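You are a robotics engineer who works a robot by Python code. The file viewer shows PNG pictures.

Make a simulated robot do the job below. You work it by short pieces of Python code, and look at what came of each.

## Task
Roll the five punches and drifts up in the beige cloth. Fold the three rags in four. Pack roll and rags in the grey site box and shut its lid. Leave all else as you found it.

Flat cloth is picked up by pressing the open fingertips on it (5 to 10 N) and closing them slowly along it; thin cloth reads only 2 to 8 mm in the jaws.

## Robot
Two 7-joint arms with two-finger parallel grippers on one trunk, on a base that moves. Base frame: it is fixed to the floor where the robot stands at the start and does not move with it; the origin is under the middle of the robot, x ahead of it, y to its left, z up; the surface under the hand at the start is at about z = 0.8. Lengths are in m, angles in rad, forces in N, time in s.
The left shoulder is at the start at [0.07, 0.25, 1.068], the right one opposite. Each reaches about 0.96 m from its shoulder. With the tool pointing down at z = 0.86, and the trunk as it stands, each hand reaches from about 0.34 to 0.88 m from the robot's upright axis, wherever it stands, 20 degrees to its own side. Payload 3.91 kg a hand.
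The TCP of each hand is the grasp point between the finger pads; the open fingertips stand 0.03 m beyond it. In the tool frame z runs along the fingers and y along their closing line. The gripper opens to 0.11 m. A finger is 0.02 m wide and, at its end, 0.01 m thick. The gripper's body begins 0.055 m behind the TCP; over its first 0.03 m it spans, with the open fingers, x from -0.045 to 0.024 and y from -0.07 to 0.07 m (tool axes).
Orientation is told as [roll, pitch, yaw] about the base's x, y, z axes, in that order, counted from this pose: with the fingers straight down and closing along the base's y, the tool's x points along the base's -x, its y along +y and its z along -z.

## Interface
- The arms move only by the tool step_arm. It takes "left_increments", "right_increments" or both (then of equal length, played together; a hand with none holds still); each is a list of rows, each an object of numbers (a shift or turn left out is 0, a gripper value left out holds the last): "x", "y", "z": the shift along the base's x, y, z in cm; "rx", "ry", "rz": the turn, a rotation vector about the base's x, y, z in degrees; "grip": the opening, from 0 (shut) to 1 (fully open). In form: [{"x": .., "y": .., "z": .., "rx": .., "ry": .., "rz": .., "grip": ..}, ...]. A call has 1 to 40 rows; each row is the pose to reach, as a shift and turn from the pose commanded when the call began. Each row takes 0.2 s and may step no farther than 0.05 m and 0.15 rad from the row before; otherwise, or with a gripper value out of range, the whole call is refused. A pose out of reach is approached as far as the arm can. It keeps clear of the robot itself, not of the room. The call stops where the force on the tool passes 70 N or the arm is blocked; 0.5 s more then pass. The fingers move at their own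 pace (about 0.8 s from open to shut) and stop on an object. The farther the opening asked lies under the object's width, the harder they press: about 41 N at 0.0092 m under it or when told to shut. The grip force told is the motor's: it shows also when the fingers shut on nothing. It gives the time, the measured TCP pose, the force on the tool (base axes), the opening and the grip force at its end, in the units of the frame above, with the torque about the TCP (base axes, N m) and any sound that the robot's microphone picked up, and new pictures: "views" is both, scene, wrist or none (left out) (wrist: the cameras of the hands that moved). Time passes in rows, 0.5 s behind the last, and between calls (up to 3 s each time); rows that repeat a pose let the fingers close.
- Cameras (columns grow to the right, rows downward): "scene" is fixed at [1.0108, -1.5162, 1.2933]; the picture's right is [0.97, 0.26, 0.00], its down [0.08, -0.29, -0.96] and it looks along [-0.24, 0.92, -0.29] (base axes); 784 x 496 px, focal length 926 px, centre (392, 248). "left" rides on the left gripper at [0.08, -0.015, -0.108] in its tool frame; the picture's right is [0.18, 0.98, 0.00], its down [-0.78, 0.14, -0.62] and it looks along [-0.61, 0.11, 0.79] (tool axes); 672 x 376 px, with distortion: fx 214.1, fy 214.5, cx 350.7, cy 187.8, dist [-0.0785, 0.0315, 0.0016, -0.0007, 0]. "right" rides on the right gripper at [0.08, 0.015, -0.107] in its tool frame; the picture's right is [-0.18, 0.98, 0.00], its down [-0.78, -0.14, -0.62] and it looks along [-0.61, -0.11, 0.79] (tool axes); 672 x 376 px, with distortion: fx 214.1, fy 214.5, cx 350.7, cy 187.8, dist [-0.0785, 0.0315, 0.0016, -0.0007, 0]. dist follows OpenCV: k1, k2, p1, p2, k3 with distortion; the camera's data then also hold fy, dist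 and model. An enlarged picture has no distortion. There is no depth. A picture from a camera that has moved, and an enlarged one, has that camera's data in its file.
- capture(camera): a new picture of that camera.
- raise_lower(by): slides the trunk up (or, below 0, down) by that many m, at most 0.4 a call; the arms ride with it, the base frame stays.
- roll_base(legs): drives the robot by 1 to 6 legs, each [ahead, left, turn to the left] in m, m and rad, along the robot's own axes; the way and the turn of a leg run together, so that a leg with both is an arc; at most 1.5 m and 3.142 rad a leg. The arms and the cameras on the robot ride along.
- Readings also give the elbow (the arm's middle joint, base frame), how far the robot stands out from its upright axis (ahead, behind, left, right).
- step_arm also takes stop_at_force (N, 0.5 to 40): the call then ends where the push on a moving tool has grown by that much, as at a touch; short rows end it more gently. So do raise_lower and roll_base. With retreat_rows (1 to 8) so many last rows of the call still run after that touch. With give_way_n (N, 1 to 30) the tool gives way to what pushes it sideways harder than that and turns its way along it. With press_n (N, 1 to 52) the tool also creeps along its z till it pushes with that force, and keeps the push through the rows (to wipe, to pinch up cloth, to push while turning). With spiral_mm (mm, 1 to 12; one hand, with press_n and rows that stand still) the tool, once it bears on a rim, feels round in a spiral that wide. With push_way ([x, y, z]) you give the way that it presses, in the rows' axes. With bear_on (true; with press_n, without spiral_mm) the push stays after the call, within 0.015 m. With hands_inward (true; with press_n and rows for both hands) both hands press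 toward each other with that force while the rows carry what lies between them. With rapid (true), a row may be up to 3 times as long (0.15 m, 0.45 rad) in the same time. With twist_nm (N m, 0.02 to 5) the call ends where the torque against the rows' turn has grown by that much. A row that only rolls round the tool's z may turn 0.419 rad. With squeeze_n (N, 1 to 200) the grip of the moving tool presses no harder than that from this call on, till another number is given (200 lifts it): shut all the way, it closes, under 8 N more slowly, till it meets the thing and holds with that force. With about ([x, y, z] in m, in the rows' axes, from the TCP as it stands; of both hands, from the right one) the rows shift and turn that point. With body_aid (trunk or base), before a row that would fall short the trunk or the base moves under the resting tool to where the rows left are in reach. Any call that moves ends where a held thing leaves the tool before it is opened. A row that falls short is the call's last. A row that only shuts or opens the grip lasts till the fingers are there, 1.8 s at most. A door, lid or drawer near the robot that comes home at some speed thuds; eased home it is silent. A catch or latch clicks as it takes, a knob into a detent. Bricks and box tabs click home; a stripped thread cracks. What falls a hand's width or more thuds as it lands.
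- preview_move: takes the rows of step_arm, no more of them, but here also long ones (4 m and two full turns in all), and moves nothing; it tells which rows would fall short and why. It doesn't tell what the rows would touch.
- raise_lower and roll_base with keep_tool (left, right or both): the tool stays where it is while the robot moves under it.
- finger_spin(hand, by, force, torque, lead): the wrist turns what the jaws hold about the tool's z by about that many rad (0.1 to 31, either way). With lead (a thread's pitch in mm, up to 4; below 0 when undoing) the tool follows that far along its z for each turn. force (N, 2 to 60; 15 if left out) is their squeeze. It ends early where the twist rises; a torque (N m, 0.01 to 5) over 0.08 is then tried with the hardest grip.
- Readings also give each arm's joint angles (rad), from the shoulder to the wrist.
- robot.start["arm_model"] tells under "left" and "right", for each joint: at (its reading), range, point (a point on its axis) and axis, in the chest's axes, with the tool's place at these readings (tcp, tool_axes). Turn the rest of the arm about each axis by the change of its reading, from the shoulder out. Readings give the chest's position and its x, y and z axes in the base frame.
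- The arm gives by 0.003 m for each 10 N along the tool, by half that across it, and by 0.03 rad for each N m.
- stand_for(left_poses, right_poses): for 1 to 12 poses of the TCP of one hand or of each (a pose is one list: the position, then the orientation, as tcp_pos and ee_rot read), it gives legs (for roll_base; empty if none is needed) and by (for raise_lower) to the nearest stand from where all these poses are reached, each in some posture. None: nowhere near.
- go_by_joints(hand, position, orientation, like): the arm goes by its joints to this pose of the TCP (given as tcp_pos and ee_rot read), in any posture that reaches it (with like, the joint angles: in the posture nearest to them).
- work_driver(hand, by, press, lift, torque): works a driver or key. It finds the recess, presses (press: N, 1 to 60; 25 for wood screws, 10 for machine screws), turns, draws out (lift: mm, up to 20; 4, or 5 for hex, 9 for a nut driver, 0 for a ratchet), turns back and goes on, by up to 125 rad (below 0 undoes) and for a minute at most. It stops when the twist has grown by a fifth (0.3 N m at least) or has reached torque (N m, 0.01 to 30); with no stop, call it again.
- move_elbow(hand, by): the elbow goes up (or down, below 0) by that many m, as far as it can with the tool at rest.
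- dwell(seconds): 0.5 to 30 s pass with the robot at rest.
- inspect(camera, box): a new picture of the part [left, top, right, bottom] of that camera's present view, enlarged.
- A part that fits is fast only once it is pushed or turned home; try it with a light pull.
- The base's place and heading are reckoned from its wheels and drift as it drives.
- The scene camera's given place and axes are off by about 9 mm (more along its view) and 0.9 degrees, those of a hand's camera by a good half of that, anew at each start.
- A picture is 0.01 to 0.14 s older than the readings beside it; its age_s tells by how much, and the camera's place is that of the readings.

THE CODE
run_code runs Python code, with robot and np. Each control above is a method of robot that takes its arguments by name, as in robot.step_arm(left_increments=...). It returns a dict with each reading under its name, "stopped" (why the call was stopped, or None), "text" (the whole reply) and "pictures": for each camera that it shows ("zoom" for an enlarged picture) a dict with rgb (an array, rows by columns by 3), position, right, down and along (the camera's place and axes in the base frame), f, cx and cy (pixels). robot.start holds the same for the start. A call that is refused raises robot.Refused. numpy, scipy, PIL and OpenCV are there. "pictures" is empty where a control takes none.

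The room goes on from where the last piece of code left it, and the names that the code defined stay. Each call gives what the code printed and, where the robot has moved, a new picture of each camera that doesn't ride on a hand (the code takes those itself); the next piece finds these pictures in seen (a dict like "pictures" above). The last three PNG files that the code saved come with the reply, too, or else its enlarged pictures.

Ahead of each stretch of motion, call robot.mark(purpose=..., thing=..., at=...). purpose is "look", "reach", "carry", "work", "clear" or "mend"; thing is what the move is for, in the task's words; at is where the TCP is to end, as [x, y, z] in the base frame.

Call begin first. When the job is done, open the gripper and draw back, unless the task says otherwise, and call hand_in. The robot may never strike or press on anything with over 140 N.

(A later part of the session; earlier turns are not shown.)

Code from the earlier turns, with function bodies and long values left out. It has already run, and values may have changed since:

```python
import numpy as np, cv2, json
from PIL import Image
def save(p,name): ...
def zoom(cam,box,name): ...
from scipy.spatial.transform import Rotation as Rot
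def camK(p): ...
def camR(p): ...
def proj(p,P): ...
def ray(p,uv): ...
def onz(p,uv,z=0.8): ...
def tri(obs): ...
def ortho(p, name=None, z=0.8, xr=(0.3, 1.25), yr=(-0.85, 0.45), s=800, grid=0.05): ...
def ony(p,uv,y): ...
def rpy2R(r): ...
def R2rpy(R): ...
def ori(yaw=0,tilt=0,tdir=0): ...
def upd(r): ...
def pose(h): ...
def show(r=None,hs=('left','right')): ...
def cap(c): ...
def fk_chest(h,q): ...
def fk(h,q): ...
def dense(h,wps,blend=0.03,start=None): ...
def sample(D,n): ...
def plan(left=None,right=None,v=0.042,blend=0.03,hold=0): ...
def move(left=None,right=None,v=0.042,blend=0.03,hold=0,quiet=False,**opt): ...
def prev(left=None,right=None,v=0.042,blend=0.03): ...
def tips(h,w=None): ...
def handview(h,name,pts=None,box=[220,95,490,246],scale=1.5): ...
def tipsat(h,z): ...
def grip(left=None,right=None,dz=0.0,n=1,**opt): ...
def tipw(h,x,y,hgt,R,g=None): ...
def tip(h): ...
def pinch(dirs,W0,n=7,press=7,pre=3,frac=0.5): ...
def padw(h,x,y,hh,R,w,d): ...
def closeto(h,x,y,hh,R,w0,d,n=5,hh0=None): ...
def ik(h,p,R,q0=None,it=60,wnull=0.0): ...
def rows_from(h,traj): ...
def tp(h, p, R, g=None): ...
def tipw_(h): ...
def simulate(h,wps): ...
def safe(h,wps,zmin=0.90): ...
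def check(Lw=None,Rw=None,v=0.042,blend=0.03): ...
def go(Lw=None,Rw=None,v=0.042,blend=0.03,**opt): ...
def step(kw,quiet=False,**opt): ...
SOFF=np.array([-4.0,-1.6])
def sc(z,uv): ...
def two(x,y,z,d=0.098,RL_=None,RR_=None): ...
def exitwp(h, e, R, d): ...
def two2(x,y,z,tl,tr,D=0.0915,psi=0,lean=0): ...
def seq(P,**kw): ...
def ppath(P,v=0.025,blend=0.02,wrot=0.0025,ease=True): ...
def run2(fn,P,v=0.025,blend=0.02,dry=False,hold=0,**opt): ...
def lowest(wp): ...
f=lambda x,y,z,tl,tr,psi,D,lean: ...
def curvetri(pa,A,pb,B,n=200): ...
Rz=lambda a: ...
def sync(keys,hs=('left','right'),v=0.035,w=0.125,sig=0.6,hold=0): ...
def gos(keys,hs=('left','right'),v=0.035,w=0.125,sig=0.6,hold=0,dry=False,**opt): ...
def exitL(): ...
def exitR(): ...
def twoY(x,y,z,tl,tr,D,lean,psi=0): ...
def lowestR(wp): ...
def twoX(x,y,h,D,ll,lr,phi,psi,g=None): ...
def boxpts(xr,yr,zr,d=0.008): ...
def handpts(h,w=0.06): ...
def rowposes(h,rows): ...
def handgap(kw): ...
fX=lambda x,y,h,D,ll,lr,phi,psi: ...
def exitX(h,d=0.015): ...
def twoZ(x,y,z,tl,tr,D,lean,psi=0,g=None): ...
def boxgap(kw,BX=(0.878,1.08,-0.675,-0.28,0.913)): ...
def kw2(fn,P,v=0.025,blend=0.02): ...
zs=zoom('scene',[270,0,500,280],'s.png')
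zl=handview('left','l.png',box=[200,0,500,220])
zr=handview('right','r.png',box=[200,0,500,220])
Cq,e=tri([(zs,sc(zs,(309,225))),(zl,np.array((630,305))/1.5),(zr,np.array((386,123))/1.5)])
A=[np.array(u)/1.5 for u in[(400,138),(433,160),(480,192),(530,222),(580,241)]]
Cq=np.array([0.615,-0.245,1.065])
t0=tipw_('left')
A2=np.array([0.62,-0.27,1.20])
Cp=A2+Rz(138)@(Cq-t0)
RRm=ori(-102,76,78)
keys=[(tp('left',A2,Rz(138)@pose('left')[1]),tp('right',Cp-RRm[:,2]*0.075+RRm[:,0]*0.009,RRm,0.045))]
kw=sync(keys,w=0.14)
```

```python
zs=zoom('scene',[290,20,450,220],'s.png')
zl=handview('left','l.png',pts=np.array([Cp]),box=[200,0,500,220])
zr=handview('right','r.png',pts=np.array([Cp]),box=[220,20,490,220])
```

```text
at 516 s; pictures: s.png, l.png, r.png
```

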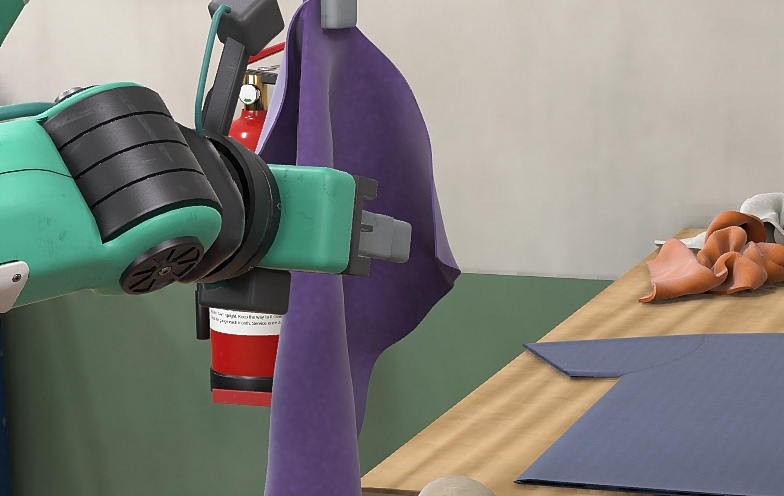

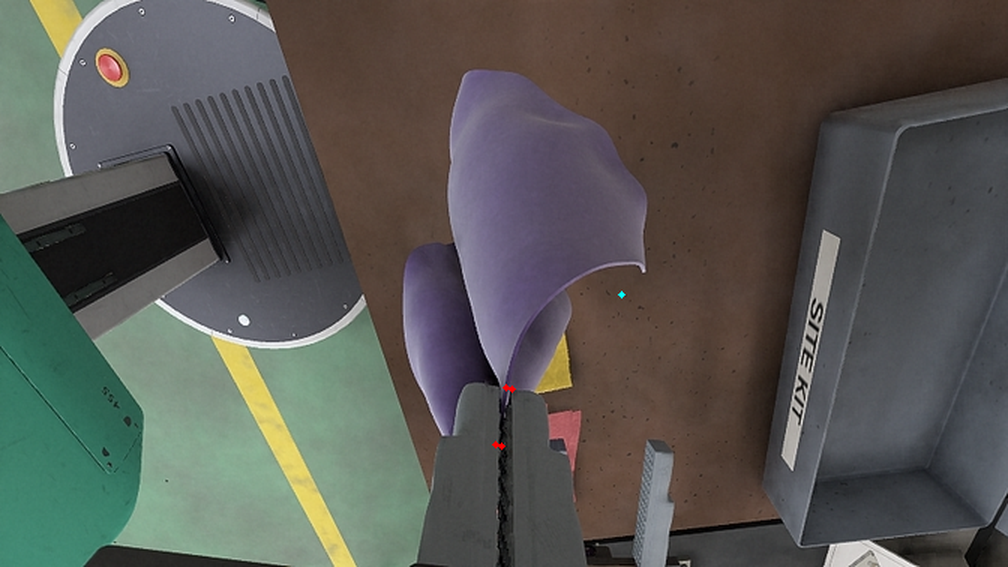

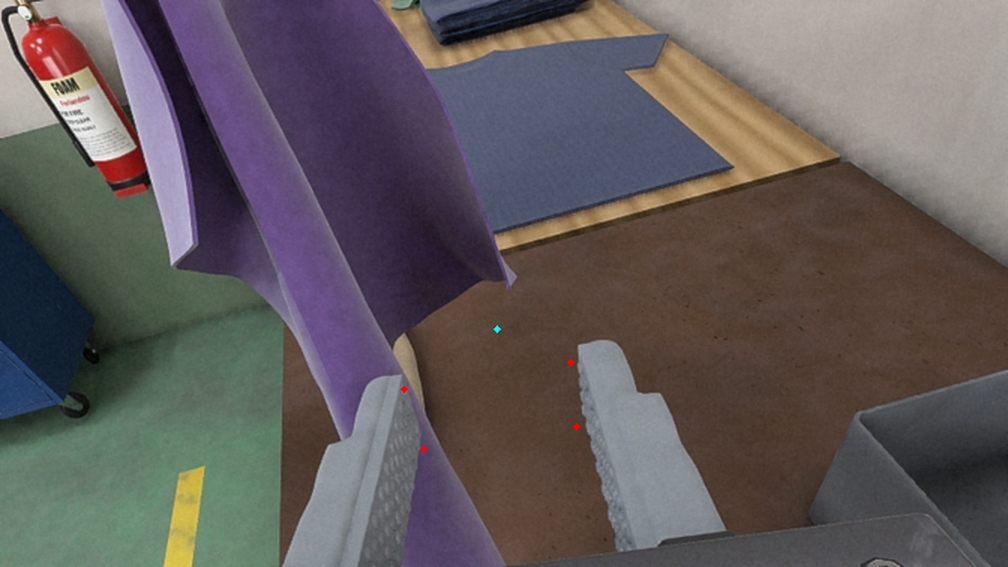

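```python
C,e=tri([(zl,np.array((645,272))/1.5),(zr,np.array((510,290))/1.5)]); print(C,e)
print(tri([(zl,np.array((645,272))/1.5),(zs,sc(zs,(448,283)))]))
A=[np.array(u)/1.5 for u in[(495,280),(478,282),(445,305),(410,330)]]
E=curvetri(zr,A,zl,np.array([(645,272),(643,240),(647,200),(625,165),(605,128),(560,105),(520,72)])/1.5)
zr2=handview('right','r.png',box=[325,95,395,145],scale=1.8)
```

```text
[ 0.687  -0.2778  1.0743] [0.0008295428765789909, 0.0008295428765789314]
(array([ 0.6908, -0.2815,  1.0629]), [0.0007522054686880775, 0.0007522054686880967])
[ 0.6872 -0.2382  1.0547] 0.0 91
[ 0.6809 -0.2242  1.0473] 0.0 121
[ 0.6633 -0.2086  1.03  ] 0.0001 161
[ 0.6427 -0.1906  1.0091] 0.0019 199
at 516 s; pictures: r.png
```

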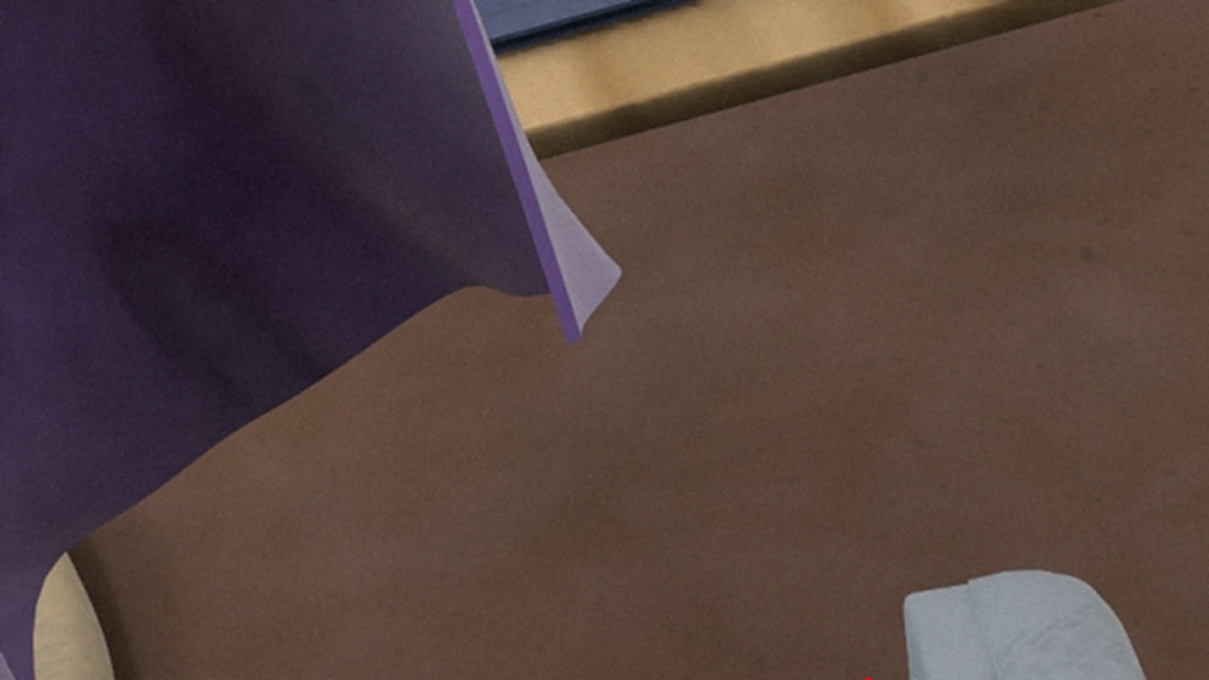

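```python
C=np.array([0.6875,-0.278,1.072]); RRm=ori(-97,72,83)
T=C+RRm[:,2]*0.018+RRm[:,0]*0.010
kw=sync([(tp('right',C-RRm[:,2]*0.015+RRm[:,0]*0.010,RRm,0.04),),(tp('right',T,RRm,0.035),)],('right',),v=0.02,sig=0.4); print(handgap(kw).min())
robot.mark(purpose='reach',thing='purple rag',at=[float(v) for v in T-RRm[:,2]*0.03])
r=step(kw)
zr=handview('right','r.png',pts=np.array([C]),box=[270,80,430,220],scale=1.6)
zl=handview('left','l.png',box=[280,40,480,200])
```

```text
0.052
t 518.5 stopped: None
  right pos [0.6864, -0.2859, 1.0851] rot [  0.2  71.9 -96.8] F [0.4, 0.1, 0.2] w 0.0347 gf 0.1 q [1.778, 0.763, -1.646, 1.854, -0.614, 0.494, -0.852]
at 519 s; pictures: scene, r.png, l.png
```

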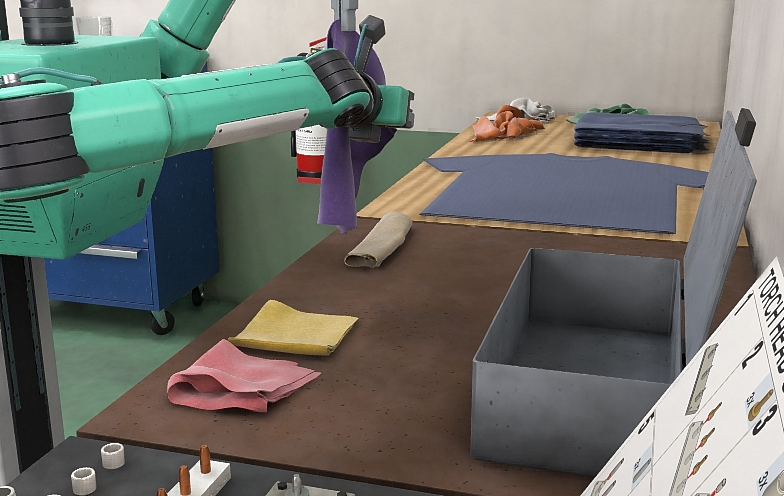

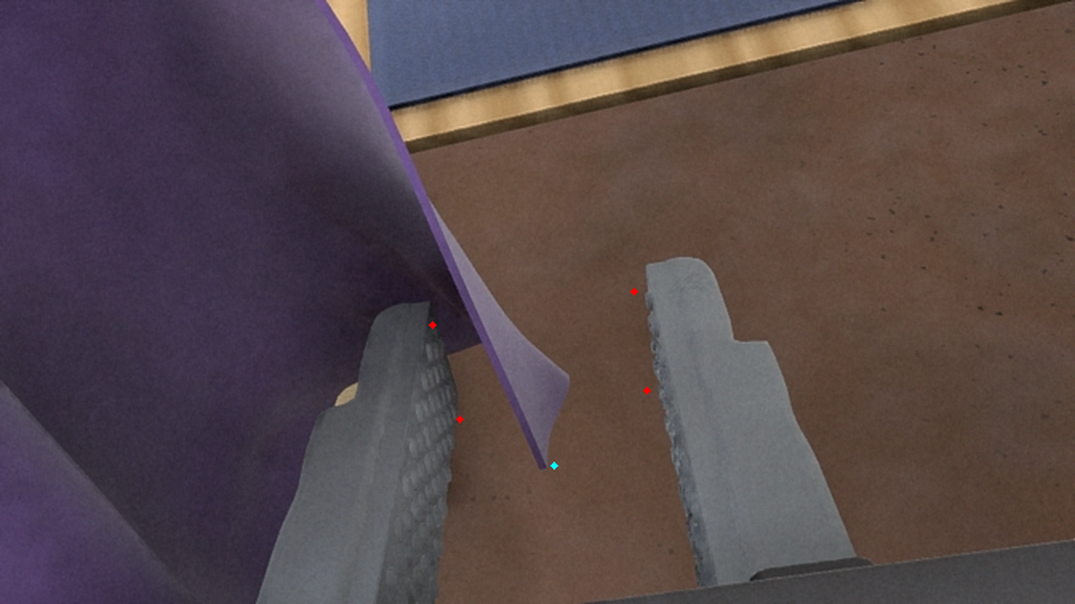

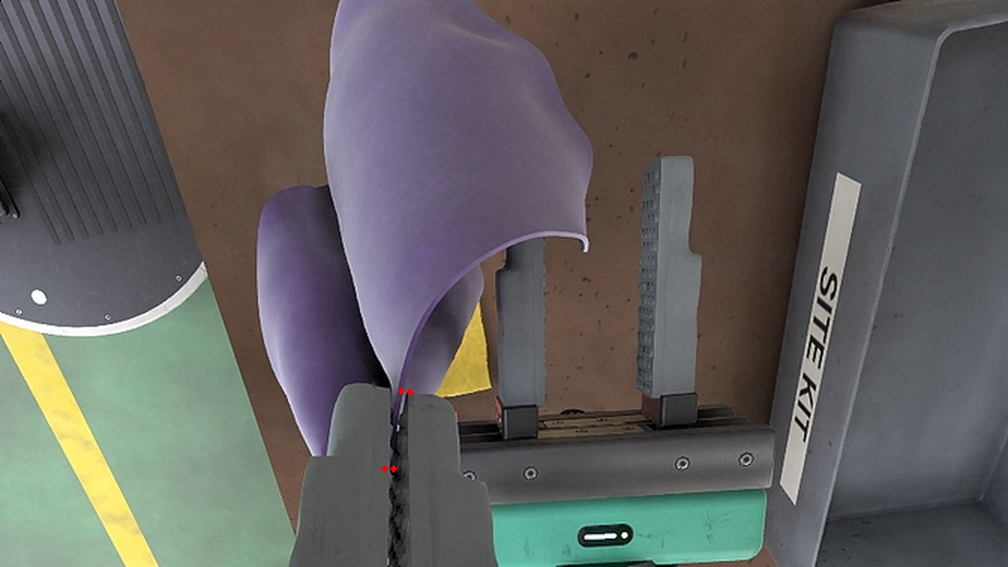

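```python
r=grip(right=0.0,n=2)
pl_,Rl_=pose('left'); pr_,Rr_=pose('right')
keys=[((pl_+[0,0.002,0.004],Rl_,0.04),(pr_,Rr_,None)),
      (tp('left',[0.625,-0.19,1.20],ori(255,18,-95),0.05),tp('right',[0.685,-0.30,1.12],ori(-95,55,85))),
      (tp('left',[0.64,-0.13,1.11],ori(264,52,-92),0.05),tp('right',[0.67,-0.335,1.18],ori(-92,12,88))),
      (tp('left',[0.655,-0.15,1.01],ori(270,84,-90),0.05),tp('right',[0.655,-0.34,1.225],ori(-90,-30,90)))]
kw=sync(keys)
for k,i in(('left_increments',0),('right_increments',1)):
    kw[k]=rows_from(k.split('_')[0],[keys[0][i]])+kw[k]
print(handgap(kw),robot.preview_move(**kw)['text'][:300],safe('left',[k[0] for k in keys])[:3],safe('right',[k[1] for k in keys])[:3])
```

```text
t 519.5 stopped: None
  right pos [0.6863, -0.2862, 1.0853] rot [  0.  72. -97.] F [0.3, 0.3, 0.3] w 0.0019 gf 40.7 q [1.778, 0.764, -1.646, 1.854, -0.613, 0.494, -0.852]
[0.054 0.062 0.08  0.099 0.108 0.113 0.12  0.134 0.152 0.173 0.192 0.198 0.202 0.208 0.215 0.223 0.231 0.235] every row is in reach (True, np.float64(1.1), array([ 1.72,  1.05, -1.87,  1.87,  0.06,  0.76,  1.41])) (True, np.float64(1.14), array([ 2.5 ,  0.03, -2.09,  1.2 , -0.91,  2.01, -0.73]))
at 520 s; pictures: scene
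```

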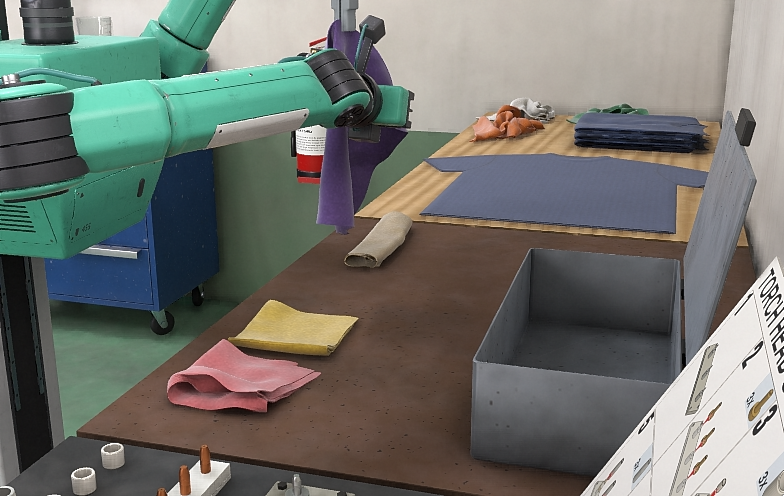

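```python
d=np.array([0,0.03,0.065])
keys=[((pl_+d,Rl_,0.04),(pr_+d,Rr_,None)),
      (tp('left',[0.625,-0.16,1.25],ori(255,18,-95),0.05),tp('right',[0.685,-0.26,1.17],ori(-95,55,85))),
      (tp('left',[0.64,-0.09,1.13],ori(264,52,-92),0.05),tp('right',[0.67,-0.285,1.20],ori(-92,12,88))),
      (tp('left',[0.655,-0.10,1.02],ori(270,84,-90),0.05),tp('right',[0.655,-0.29,1.225],ori(-90,-30,90)))]
kw=sync(keys); kw['left_increments'][0]['grip']=0.0
t=robot.preview_move(**kw)['text']; print(handgap(kw),t[:300],safe('left',[k[0] for k in keys])[:2],safe('right',[k[1] for k in keys])[:2]); print([round(q['z'],1) for q in kw['right_increments']][:6])
if 'every row' in t and handgap(kw).min()>0.03:
    robot.mark(purpose='work',thing='purple rag',at=[float(v) for v in keys[-1][1][0]])
    r=step(kw)
```

```text
[0.052 0.053 0.061 0.078 0.095 0.101 0.104 0.112 0.126 0.144 0.165 0.184 0.191 0.196 0.201 0.208 0.216 0.223 0.226] every row is in reach (True, np.float64(1.114)) (True, np.float64(1.139))
[1.4, 3.9, 6.4, 8.0, 9.3, 10.3]
t 526.1 stopped: None
  left pos [0.6547, -0.0695, 1.0229] rot [ -3.2 -84.1 -86.4] F [-0.5, 2.8, 1.1] w 0.0505 gf 0.0 q [1.834, 1.134, -1.974, 1.854, 0.084, 0.864, 1.415]
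  right pos [0.6547, -0.2739, 1.2506] rot [  0.  -30.1 -90. ] F [-0.4, 0.8, -0.6] w 0.0019 gf 40.6 q [2.513, -0.089, -2.133, 1.1, -0.824, 2.005, -0.742]
at 526 s; pictures: scene
```

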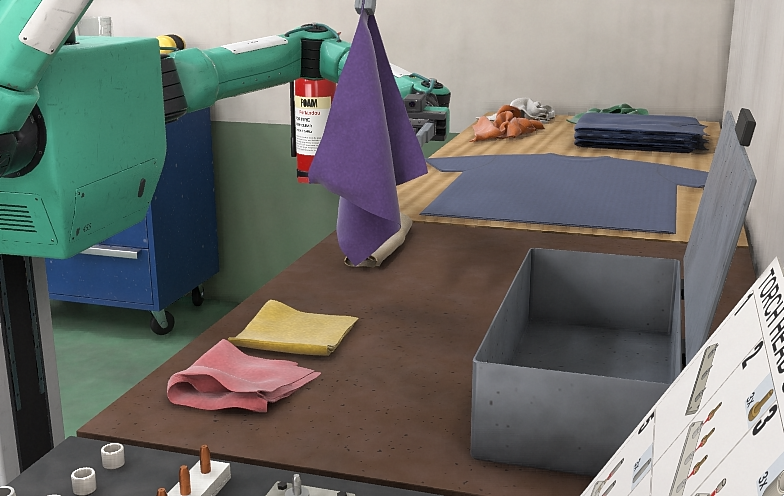

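```python
zs=zoom('scene',[250,0,480,290],'s.png')
zl=handview('left','l.png',box=[200,0,500,240])
zr=handview('right','r.png',box=[200,0,500,220])
```

```text
at 528 s; pictures: s.png, l.png, r.png
```

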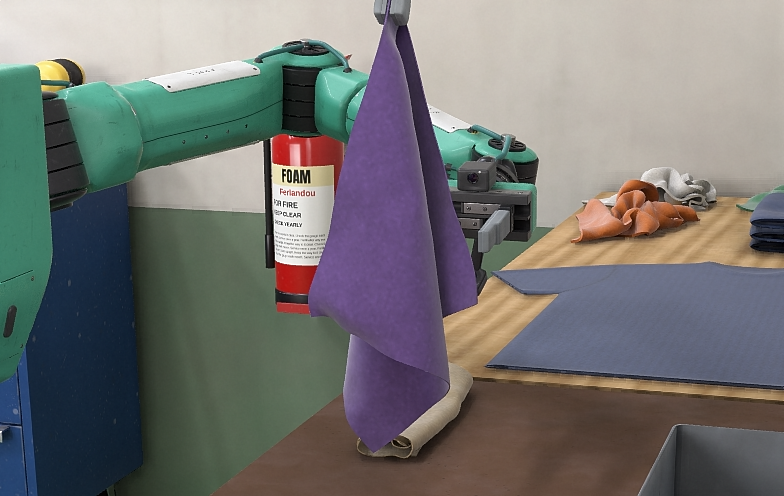

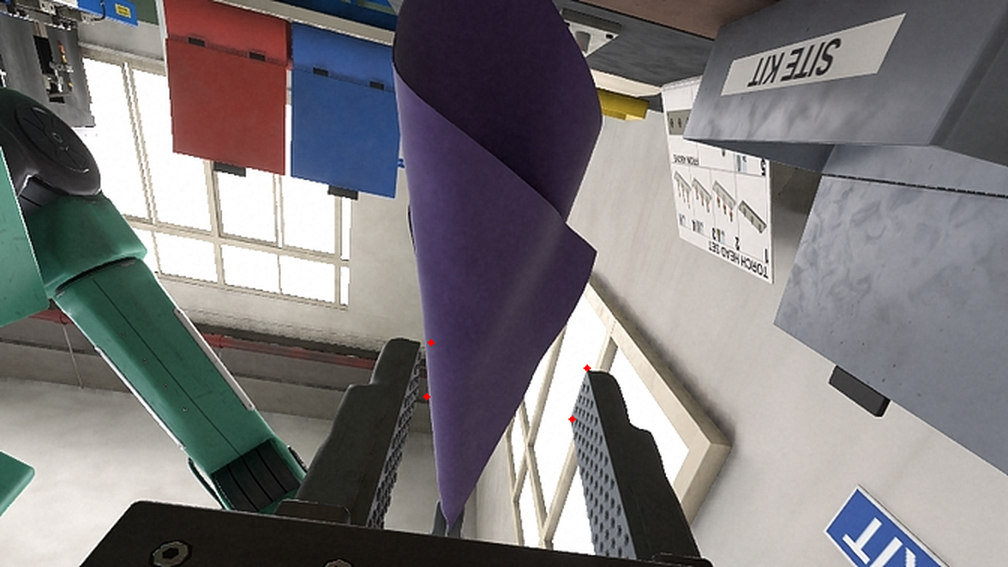

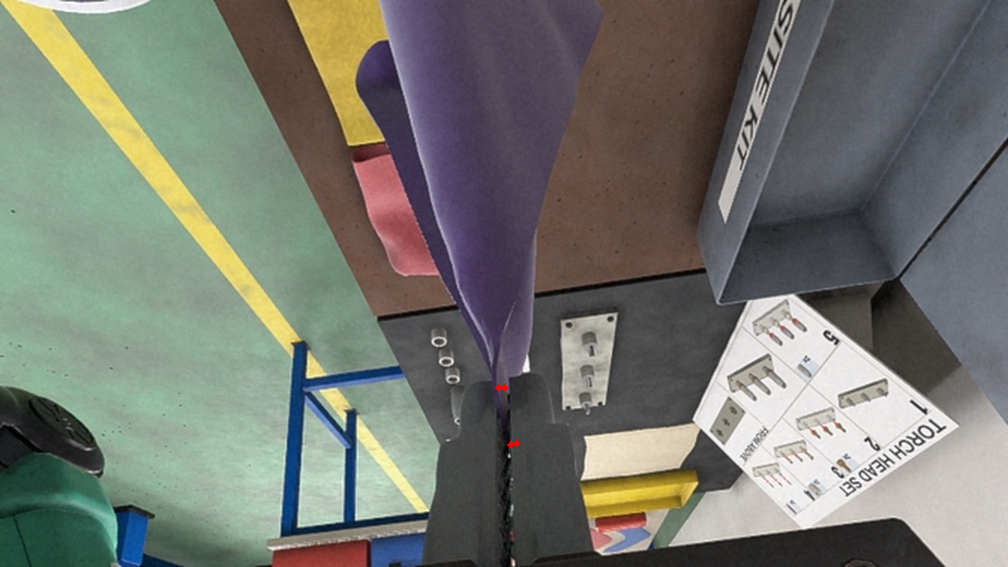

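```python
Cb,e=tri([(zs,sc(zs,(476,304))),(zl,np.array((596,251))/1.5),(zr,np.array((603,12))/1.5)]); print(Cb,e,Cb-tipw_('right'),np.linalg.norm(Cb-tipw_('right')))
print(tri([(zl,np.array((596,251))/1.5),(zr,np.array((603,12))/1.5)]))
A=[sc(zs,u) for u in[(465,309),(455,313),(445,316)]]
E=curvetri(zs,A,zl,np.array([(596,251),(566,224),(545,200),(500,163),(420,100)])/1.5)
```

```text
[ 0.7226 -0.304   1.0059] [0.005646055562980333, 0.002447709074018002, 0.0036364751026630535] [ 0.0679 -0.015  -0.2187] 0.22947473642635907
(array([ 0.7202, -0.3056,  1.0043]), [0.0009300468189774505, 0.0009300468189773213])
[ 0.7178 -0.2995  1.0024] 0.0001 4
[ 0.7084 -0.2948  0.9975] 0.0 21
[ 0.6963 -0.2801  0.9909] 0.0 41
at 528 s; pictures: none, as the robot has not moved
```

```python
Cb=np.array([0.7205,-0.305,1.0045])
t0=tipw_('right'); A2=np.array([0.645,-0.31,1.225]); Cp=A2+Rz(106)@(Cb-t0); print(Cp)
RLm=ori(245,76,-115)
keys=[(tp('left',Cp-RLm[:,2]*0.075-RLm[:,0]*0.009,RLm,0.045),tp('right',A2,Rz(106)@pose('right')[1]))]
kw=sync(keys,w=0.135); print(handgap(kw).min())
robot.mark(purpose='reach',thing='purple rag',at=[float(v) for v in keys[-1][0][0]])
r=gos(keys,w=0.135)
```

```text
[ 0.6423 -0.2423  1.0049]
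0.207
t 532.3 stopped: None
  left pos [0.6835, -0.1519, 1.0392] rot [   0.8  -76.1 -115.9] F [-0.6, 2.8, 1.2] w 0.0453 gf 0.1 q [1.85, 0.752, -1.958, 1.529, 0.014, 1.257, 1.45]
  right pos [0.6305, -0.3143, 1.2507] rot [ -0.1 -30.1  16.1] F [-0.1, 0.3, -0.4] w 0.0019 gf 41.2 q [2.442, 0.475, -1.709, 1.738, -1.206, 1.419, -2.154]
at 532 s; pictures: scene
```

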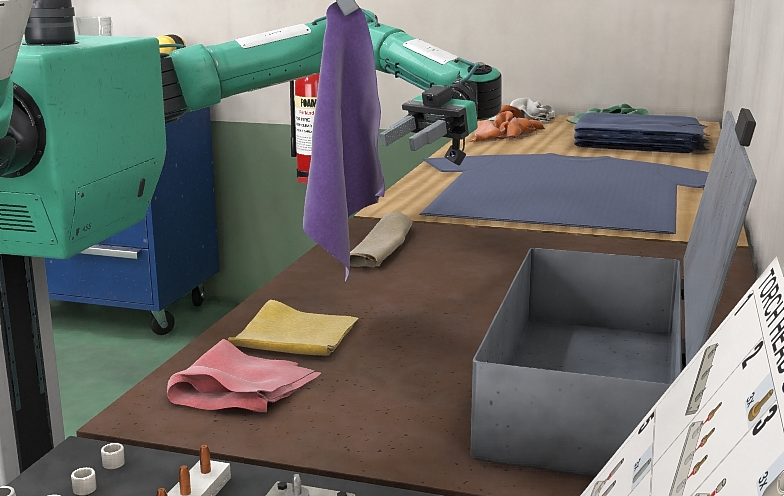

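```python
zs=zoom('scene',[290,60,450,270],'s.png')
zl=handview('left','l.png',pts=np.array([Cp]),box=[220,20,490,220])
zr=handview('right','r.png',pts=np.array([Cp]),box=[200,0,500,220])
```

```text
at 534 s; pictures: s.png, l.png, r.png
```

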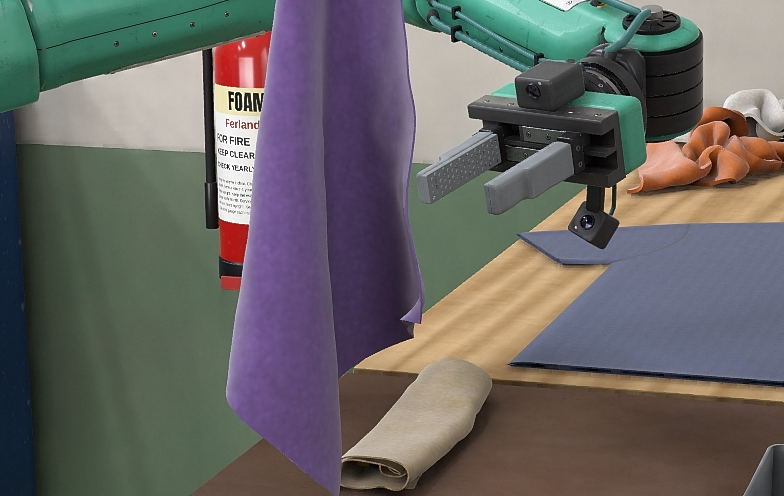

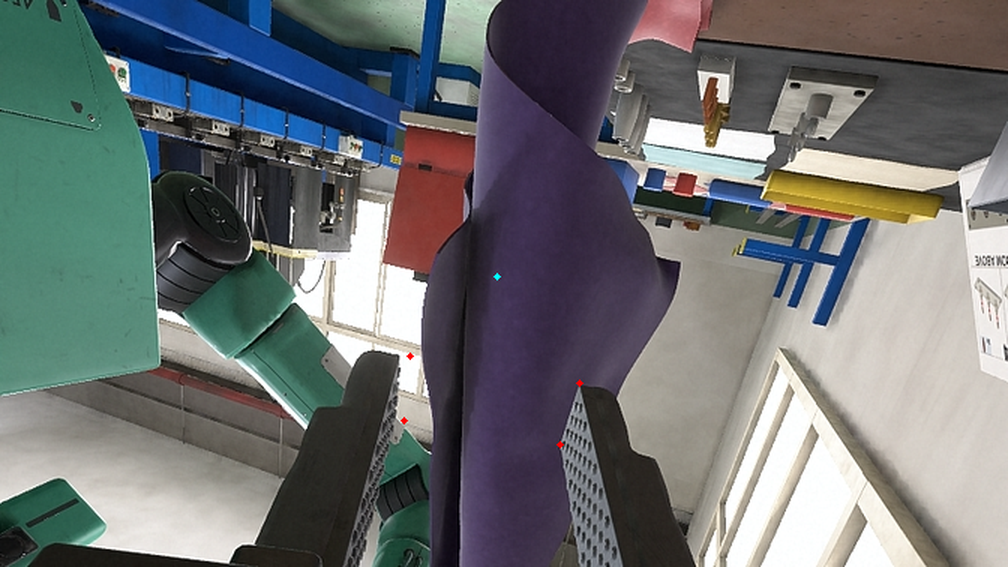

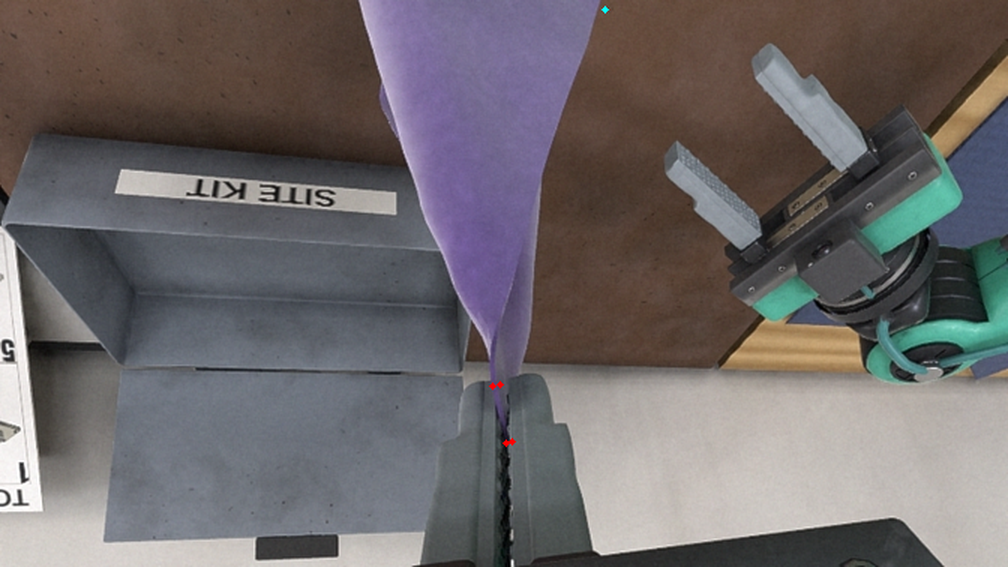

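```python
z=robot.inspect(camera='left',box=[300,50,420,170])['pictures']['zoom']; zlb=z
im=(255*(z['rgb']/255.)**0.5).astype(np.uint8).copy()
for u in proj(z,[Cp]): cv2.circle(im,tuple(np.round(u).astype(int)),2,(0,255,255),-1)
Image.fromarray(im).resize((1209,680),Image.LANCZOS).save('l.png')
z2=zoom('scene',[340,130,420,230],'s.png')
print(tri([(zl,np.array((680,262))/1.5),(zs,sc(zs,(402,320)))]))
print(proj(z2,[Cp])+SOFF*z2['f']/925.5)
pr=cap('right'); Image.fromarray(pr['rgb']).resize((1344,752),Image.LANCZOS).save('r.png')
```

```text
(array([ 0.6906, -0.367 ,  0.9926]), [0.0036786587319326673, 0.003678658731932588])
[[325.6916 185.7265]]
at 534 s; pictures: l.png, s.png, r.png
```

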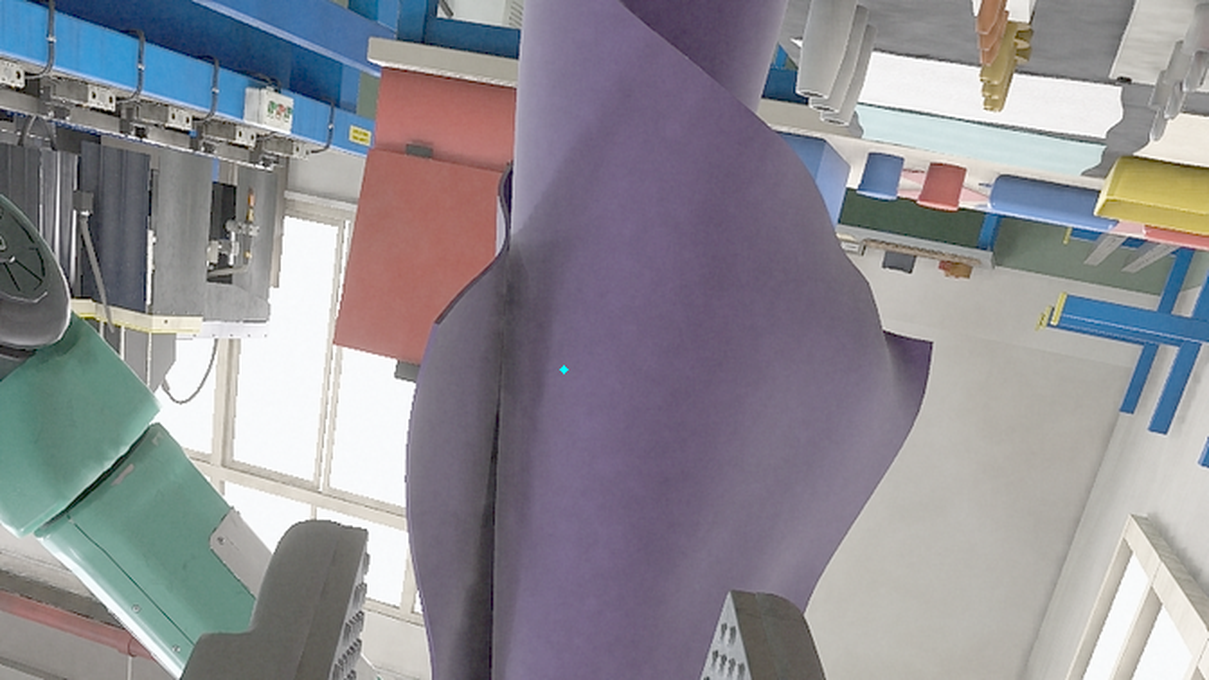

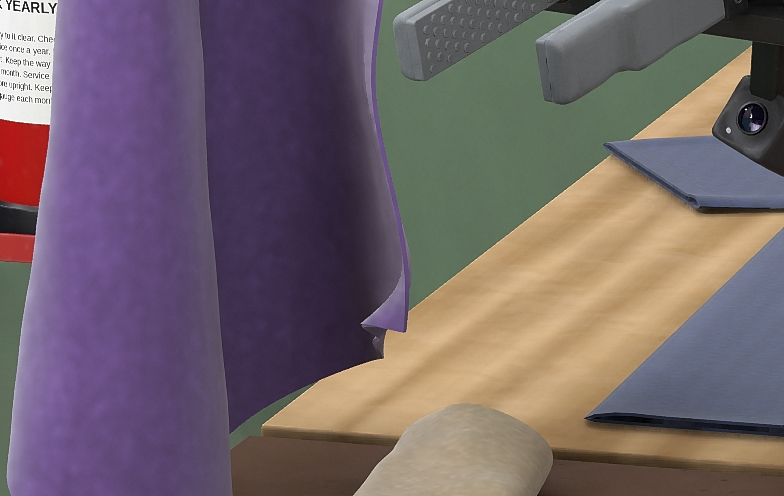

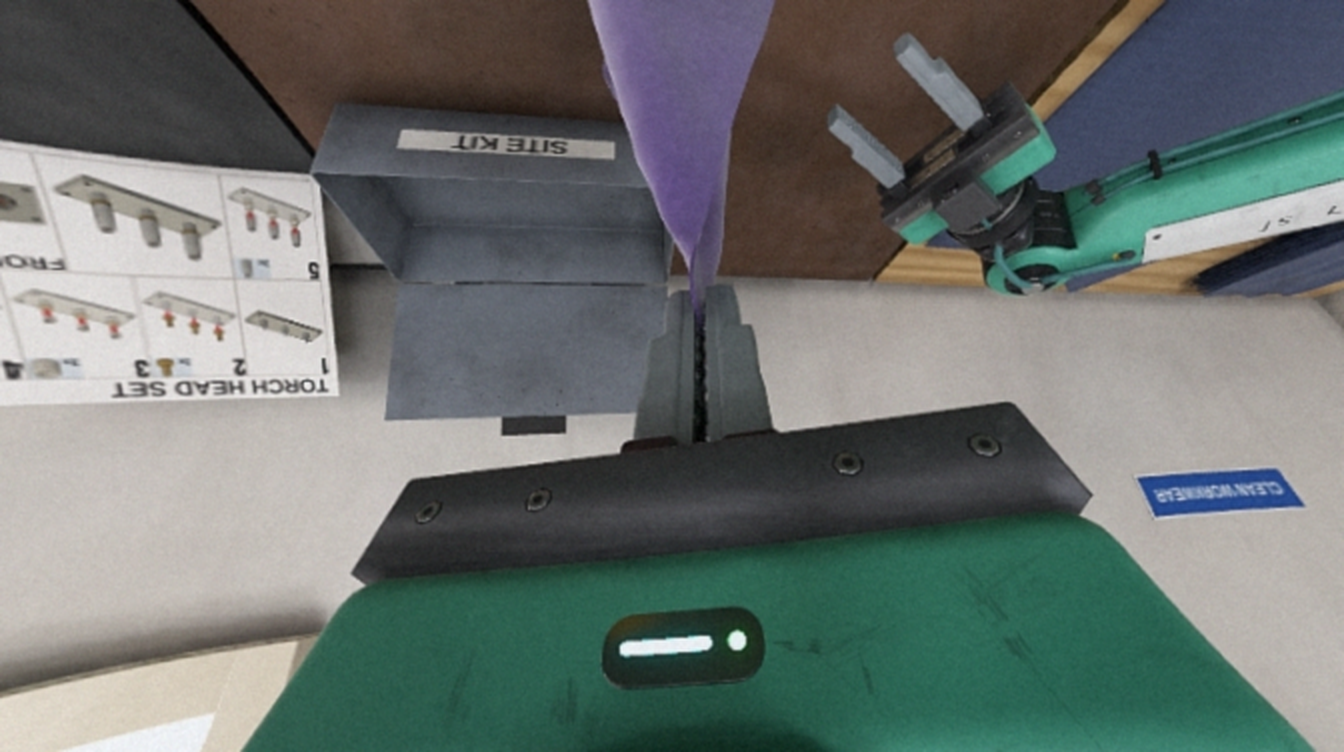

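```python
o,dv=zlb['position'],None
for zz in(0.995,1.0,1.005,1.01): 
    q=onz(zlb,np.array((435,322))/1.8,zz)[0]; print(q,np.linalg.norm(q-tipw_('right')))
C=onz(zlb,np.array((435,322))/1.8,1.001)[0]
RLm=ori(258,76,-102)
r=gos([(tp('left',C-RLm[:,2]*0.03-RLm[:,0]*0.009,RLm,0.04),)],hs=('left',),v=0.025)
def bright(h,name,box,pts=None,gam=0.55):
    z=robot.inspect(camera=h,box=box)['pictures']['zoom']; im=(255*(z['rgb']/255.)**gam).astype(np.uint8).copy()
    for u in proj(z,tips(h)): cv2.circle(im,tuple(np.round(u).astype(int)),2,(255,0,0),-1)
    if pts is not None:
        for u in proj(z,pts): cv2.circle(im,tuple(np.round(u).astype(int)),2,(0,255,255),-1)
    Image.fromarray(im).resize((1209,680),Image.LANCZOS).save(name); return z
zl=bright('left','l.png',[280,60,430,200],np.array([C]))
```

```text
[ 0.6652 -0.1464  0.995 ] 0.2828535889140599
[ 0.6261 -0.2213  1.    ] 0.24243380624619032
[ 0.5869 -0.2961  1.005 ] 0.227708154068527
[ 0.5478 -0.3709  1.01  ] 0.24338593183749557
t 535.2 stopped: None
  left pos [0.6301, -0.1819, 1.0247] rot [  -0.6  -76.1 -101.3] F [-0.5, 2.7, 1.1] w 0.0403 gf 0.1 q [1.883, 0.881, -1.979, 1.871, 0.007, 0.82, 1.504]
at 535 s; pictures: scene, l.png
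```

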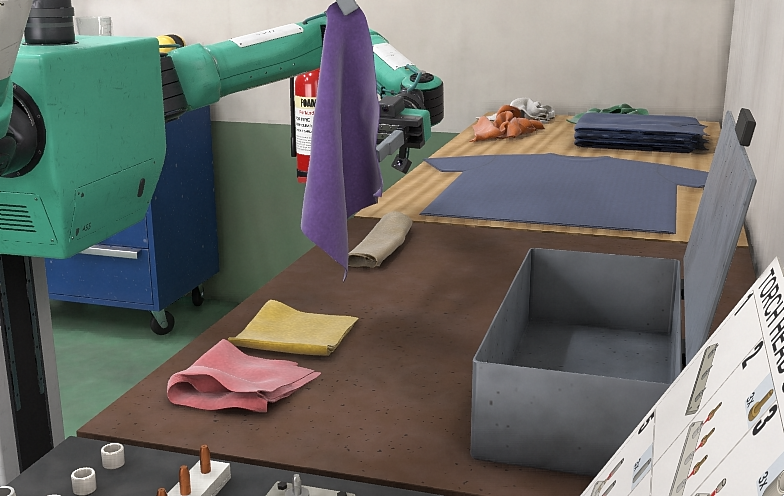

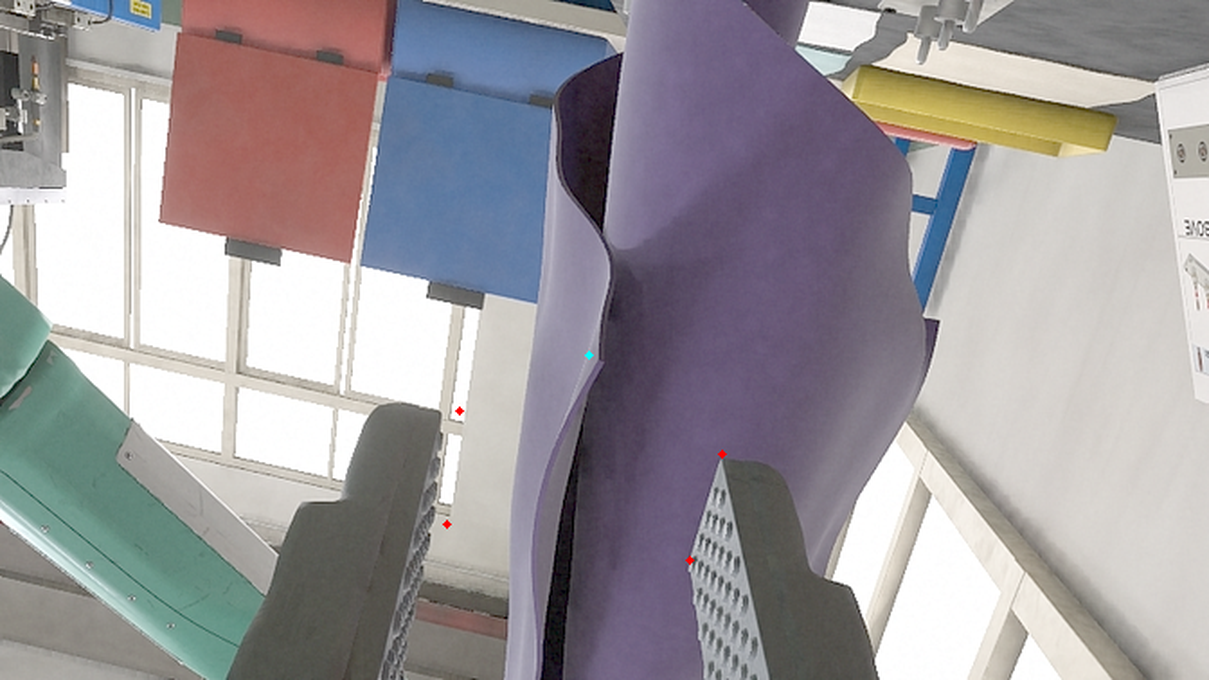

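```python
C,e=tri([(zlb,np.array((435,322))/1.8),(zl,np.array((601,361))/1.8)]); print(C,e,np.linalg.norm(C-tipw_('right')))
print(tri([(zlb,np.array((503,245))/1.8),(zl,np.array((608,255))/1.8)]))
RLm=pose('left')[1]
T=C+RLm[:,2]*0.018-RLm[:,0]*0.010; print(T-tipw_('left'))
if e[0]<0.003 and np.linalg.norm(T-tipw_('left'))<0.075:
    kw=sync([(tp('left',C-RLm[:,2]*0.012-RLm[:,0]*0.010,RLm,0.026),),(tp('left',T,RLm,0.024),)],('left',),v=0.018,sig=0.4)
    robot.mark(purpose='reach',thing='purple rag',at=[float(v) for v in T-RLm[:,2]*0.03])
    r=step(kw)
    zl2=bright('left','l.png',[280,90,430,220],np.array([C]))
```

```text
[ 0.6212 -0.2306  1.0007] [3.639158860806819e-05, 3.63915886078242e-05] 0.2394915896185692
(array([ 0.6141, -0.2692,  0.9862]), [0.00010934803133656389, 0.00010934803133663484])
[-0.007  -0.0397 -0.0114]
t 536.8 stopped: None
  left pos [0.623, -0.2217, 1.013] rot [  -0.8  -76.2 -101.2] F [-0.5, 2.7, 1.2] w 0.0245 gf 0.1 q [1.861, 0.806, -1.977, 1.892, 0.04, 0.728, 1.473]
at 537 s; pictures: scene, l.png
```

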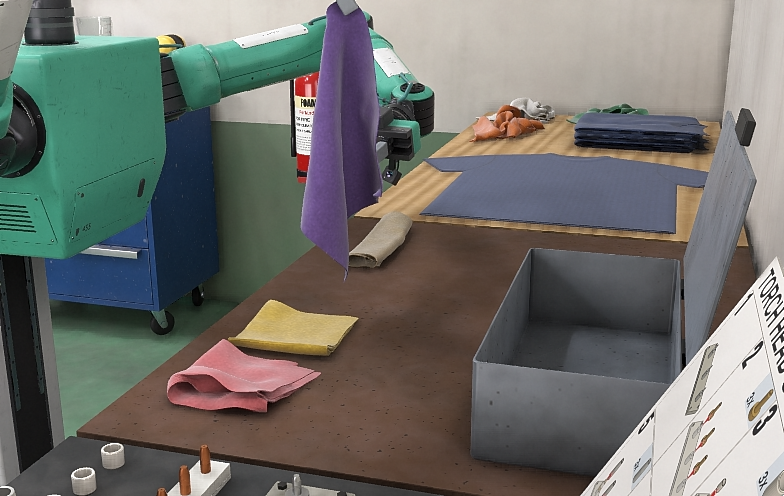

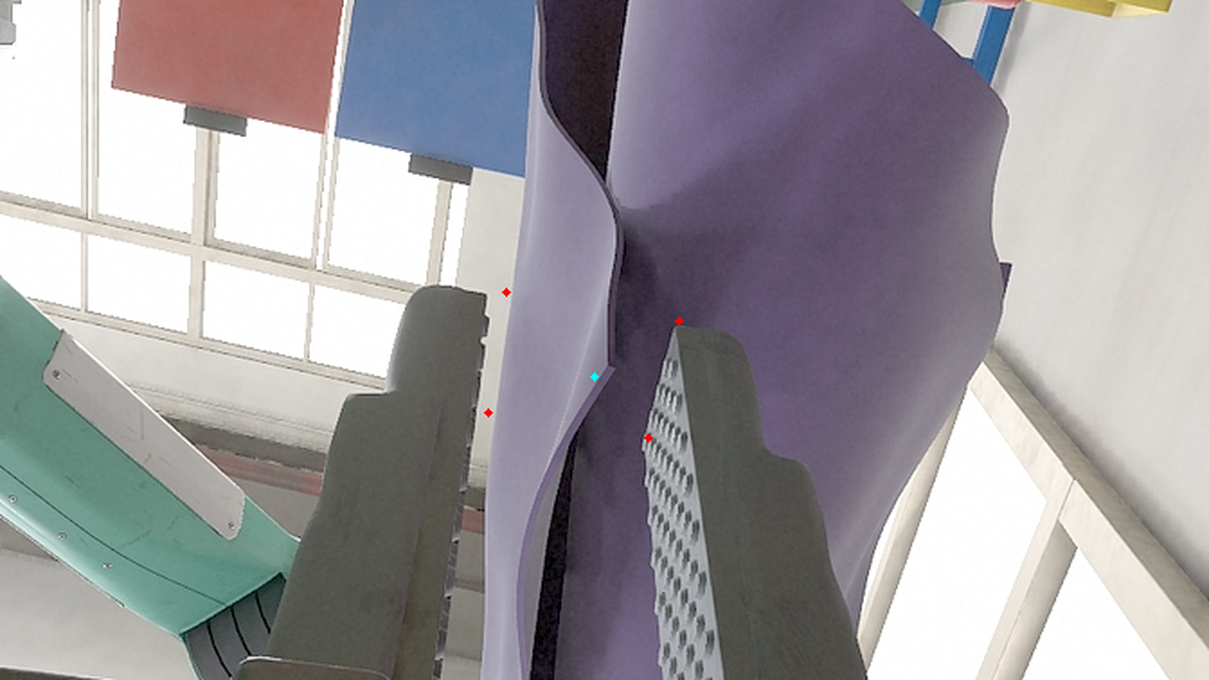

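```python
p_,R_=pose('left')
r=step({'left_increments':rows_from('left',[(p_+R_[:,2]*0.002,R_,0.024)]+[(p_+R_[:,2]*0.002,R_,0.0)]*2)})
def twoP(x,y,z,tl,tr,D,lean,psi=0,g=None):
    Z=Rz(psi)@Rot.from_euler('y',lean,degrees=True).as_matrix(); c=np.array([x,y,z]); u=Z@np.array([0,1,0.])
    RL_=Z@ori(270,tl,-90); RR_=Z@ori(-90,tr,90)
    return tp('left',c+u*D/2+RL_[:,2]*0.015+RL_[:,0]*0.01,RL_,g),tp('right',c-u*D/2+RR_[:,2]*0.015-RR_[:,0]*0.01,RR_,g)
pl_,Rl_=pose('left'); pr_,Rr_=pose('right')
print(np.linalg.norm((pl_+Rl_@[-0.01,0,0.015])-(pr_+Rr_@[0.01,0,0.015])))
keys=[(tp('left',[0.635,-0.15,1.075],ori(264,42,-96)),tp('right',[0.645,-0.305,1.19],ori(-38,-13,142))),twoP(0.64,-0.18,1.125,4,4,0.226,0)]
kw=sync(keys,v=0.03); print(handgap(kw))
PL=rowposes('left',kw['left_increments']);PR=rowposes('right',kw['right_increments'])
print(np.round([np.linalg.norm((a[0]+a[1]@[-0.01,0,0.015])-(b[0]+b[1]@[0.01,0,0.015])) for a,b in zip(PL,PR)],3))
gos(keys,v=0.03,dry=True)
zl2=bright('left','l.png',[280,90,430,220])
```

```text
t 537.6 stopped: None
  left pos [0.6225, -0.2233, 1.0124] rot [   0.8  -76.  -102.8] F [-0.5, 2.6, 1.3] w 0.0015 gf 40.7 q [1.861, 0.803, -1.977, 1.894, 0.037, 0.721, 1.47]
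0.22764299439995953
[0.162 0.153 0.143 0.136 0.13  0.127 0.127 0.129 0.127 0.12  0.105 0.094 0.087 0.083 0.084 0.087 0.093 0.095]
[0.224 0.216 0.209 0.202 0.196 0.192 0.188 0.186 0.185 0.185 0.187 0.189 0.194 0.199 0.207 0.215 0.222 0.226]
18 rows every row is in reach [(True, np.float64(1.154)), (True, np.float64(1.351))]
at 538 s; pictures: scene, l.png
```

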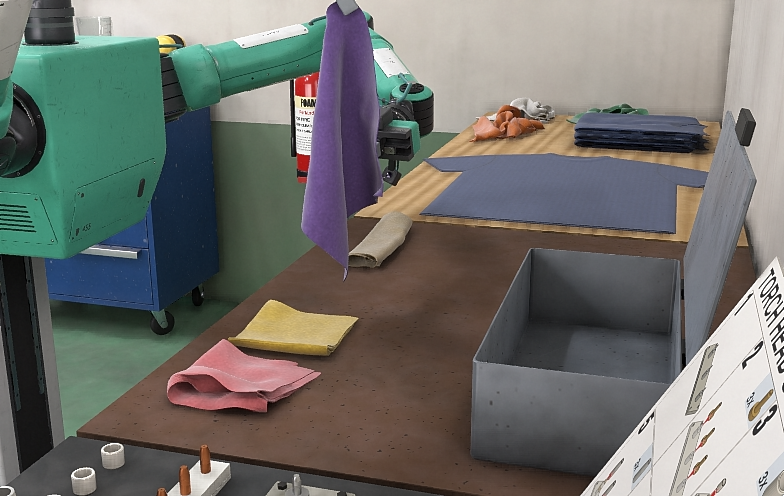

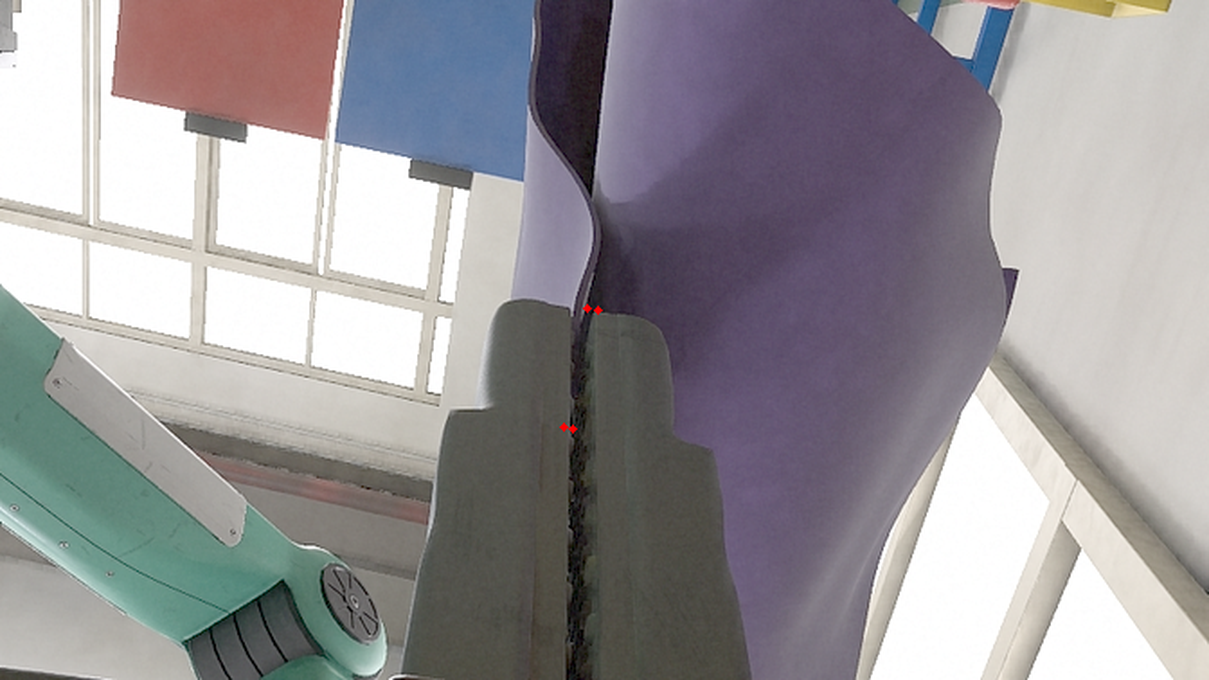

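```python
import inspect as _i
print(keys)
print(pose('left'),pose('right'))
```

```text
[((array([ 0.6371, -0.13  ,  1.0973]), array([[ 0.0777,  0.9945, -0.0699],
       [ 0.7391, -0.1045, -0.6655],
       [-0.6691, -0.    , -0.7431]]), None), (array([ 0.6397, -0.3008,  1.2192]), array([[-0.7678,  0.6157,  0.1773],
       [ 0.5999,  0.788 , -0.1385],
       [-0.225 , -0.    , -0.9744]]), None)), ((array([ 0.64  , -0.056 ,  1.1393]), array([[ 0.    ,  1.    ,  0.    ],
       [ 0.9976, -0.    , -0.0698],
       [-0.0698,  0.    , -0.9976]]), None), (array([ 0.64  , -0.304 ,  1.1393]), array([[-0.    ,  1.    ,  0.    ],
       [ 0.9976,  0.    ,  0.0698],
       [ 0.0698,  0.    , -0.9976]]), None))]
(array([ 0.6225, -0.2233,  1.0124]), array([[ 0.0536,  0.9781, -0.2011],
       [ 0.2363, -0.2081, -0.9491],
       [-0.9702,  0.0034, -0.2423]])) (array([ 0.6302, -0.3147,  1.2511]), array([[-0.8323, -0.2744,  0.4815],
       [-0.2384,  0.9616,  0.1359],
       [-0.5003, -0.0017, -0.8658]]))
at 538 s; pictures: none, as the robot has not moved
```

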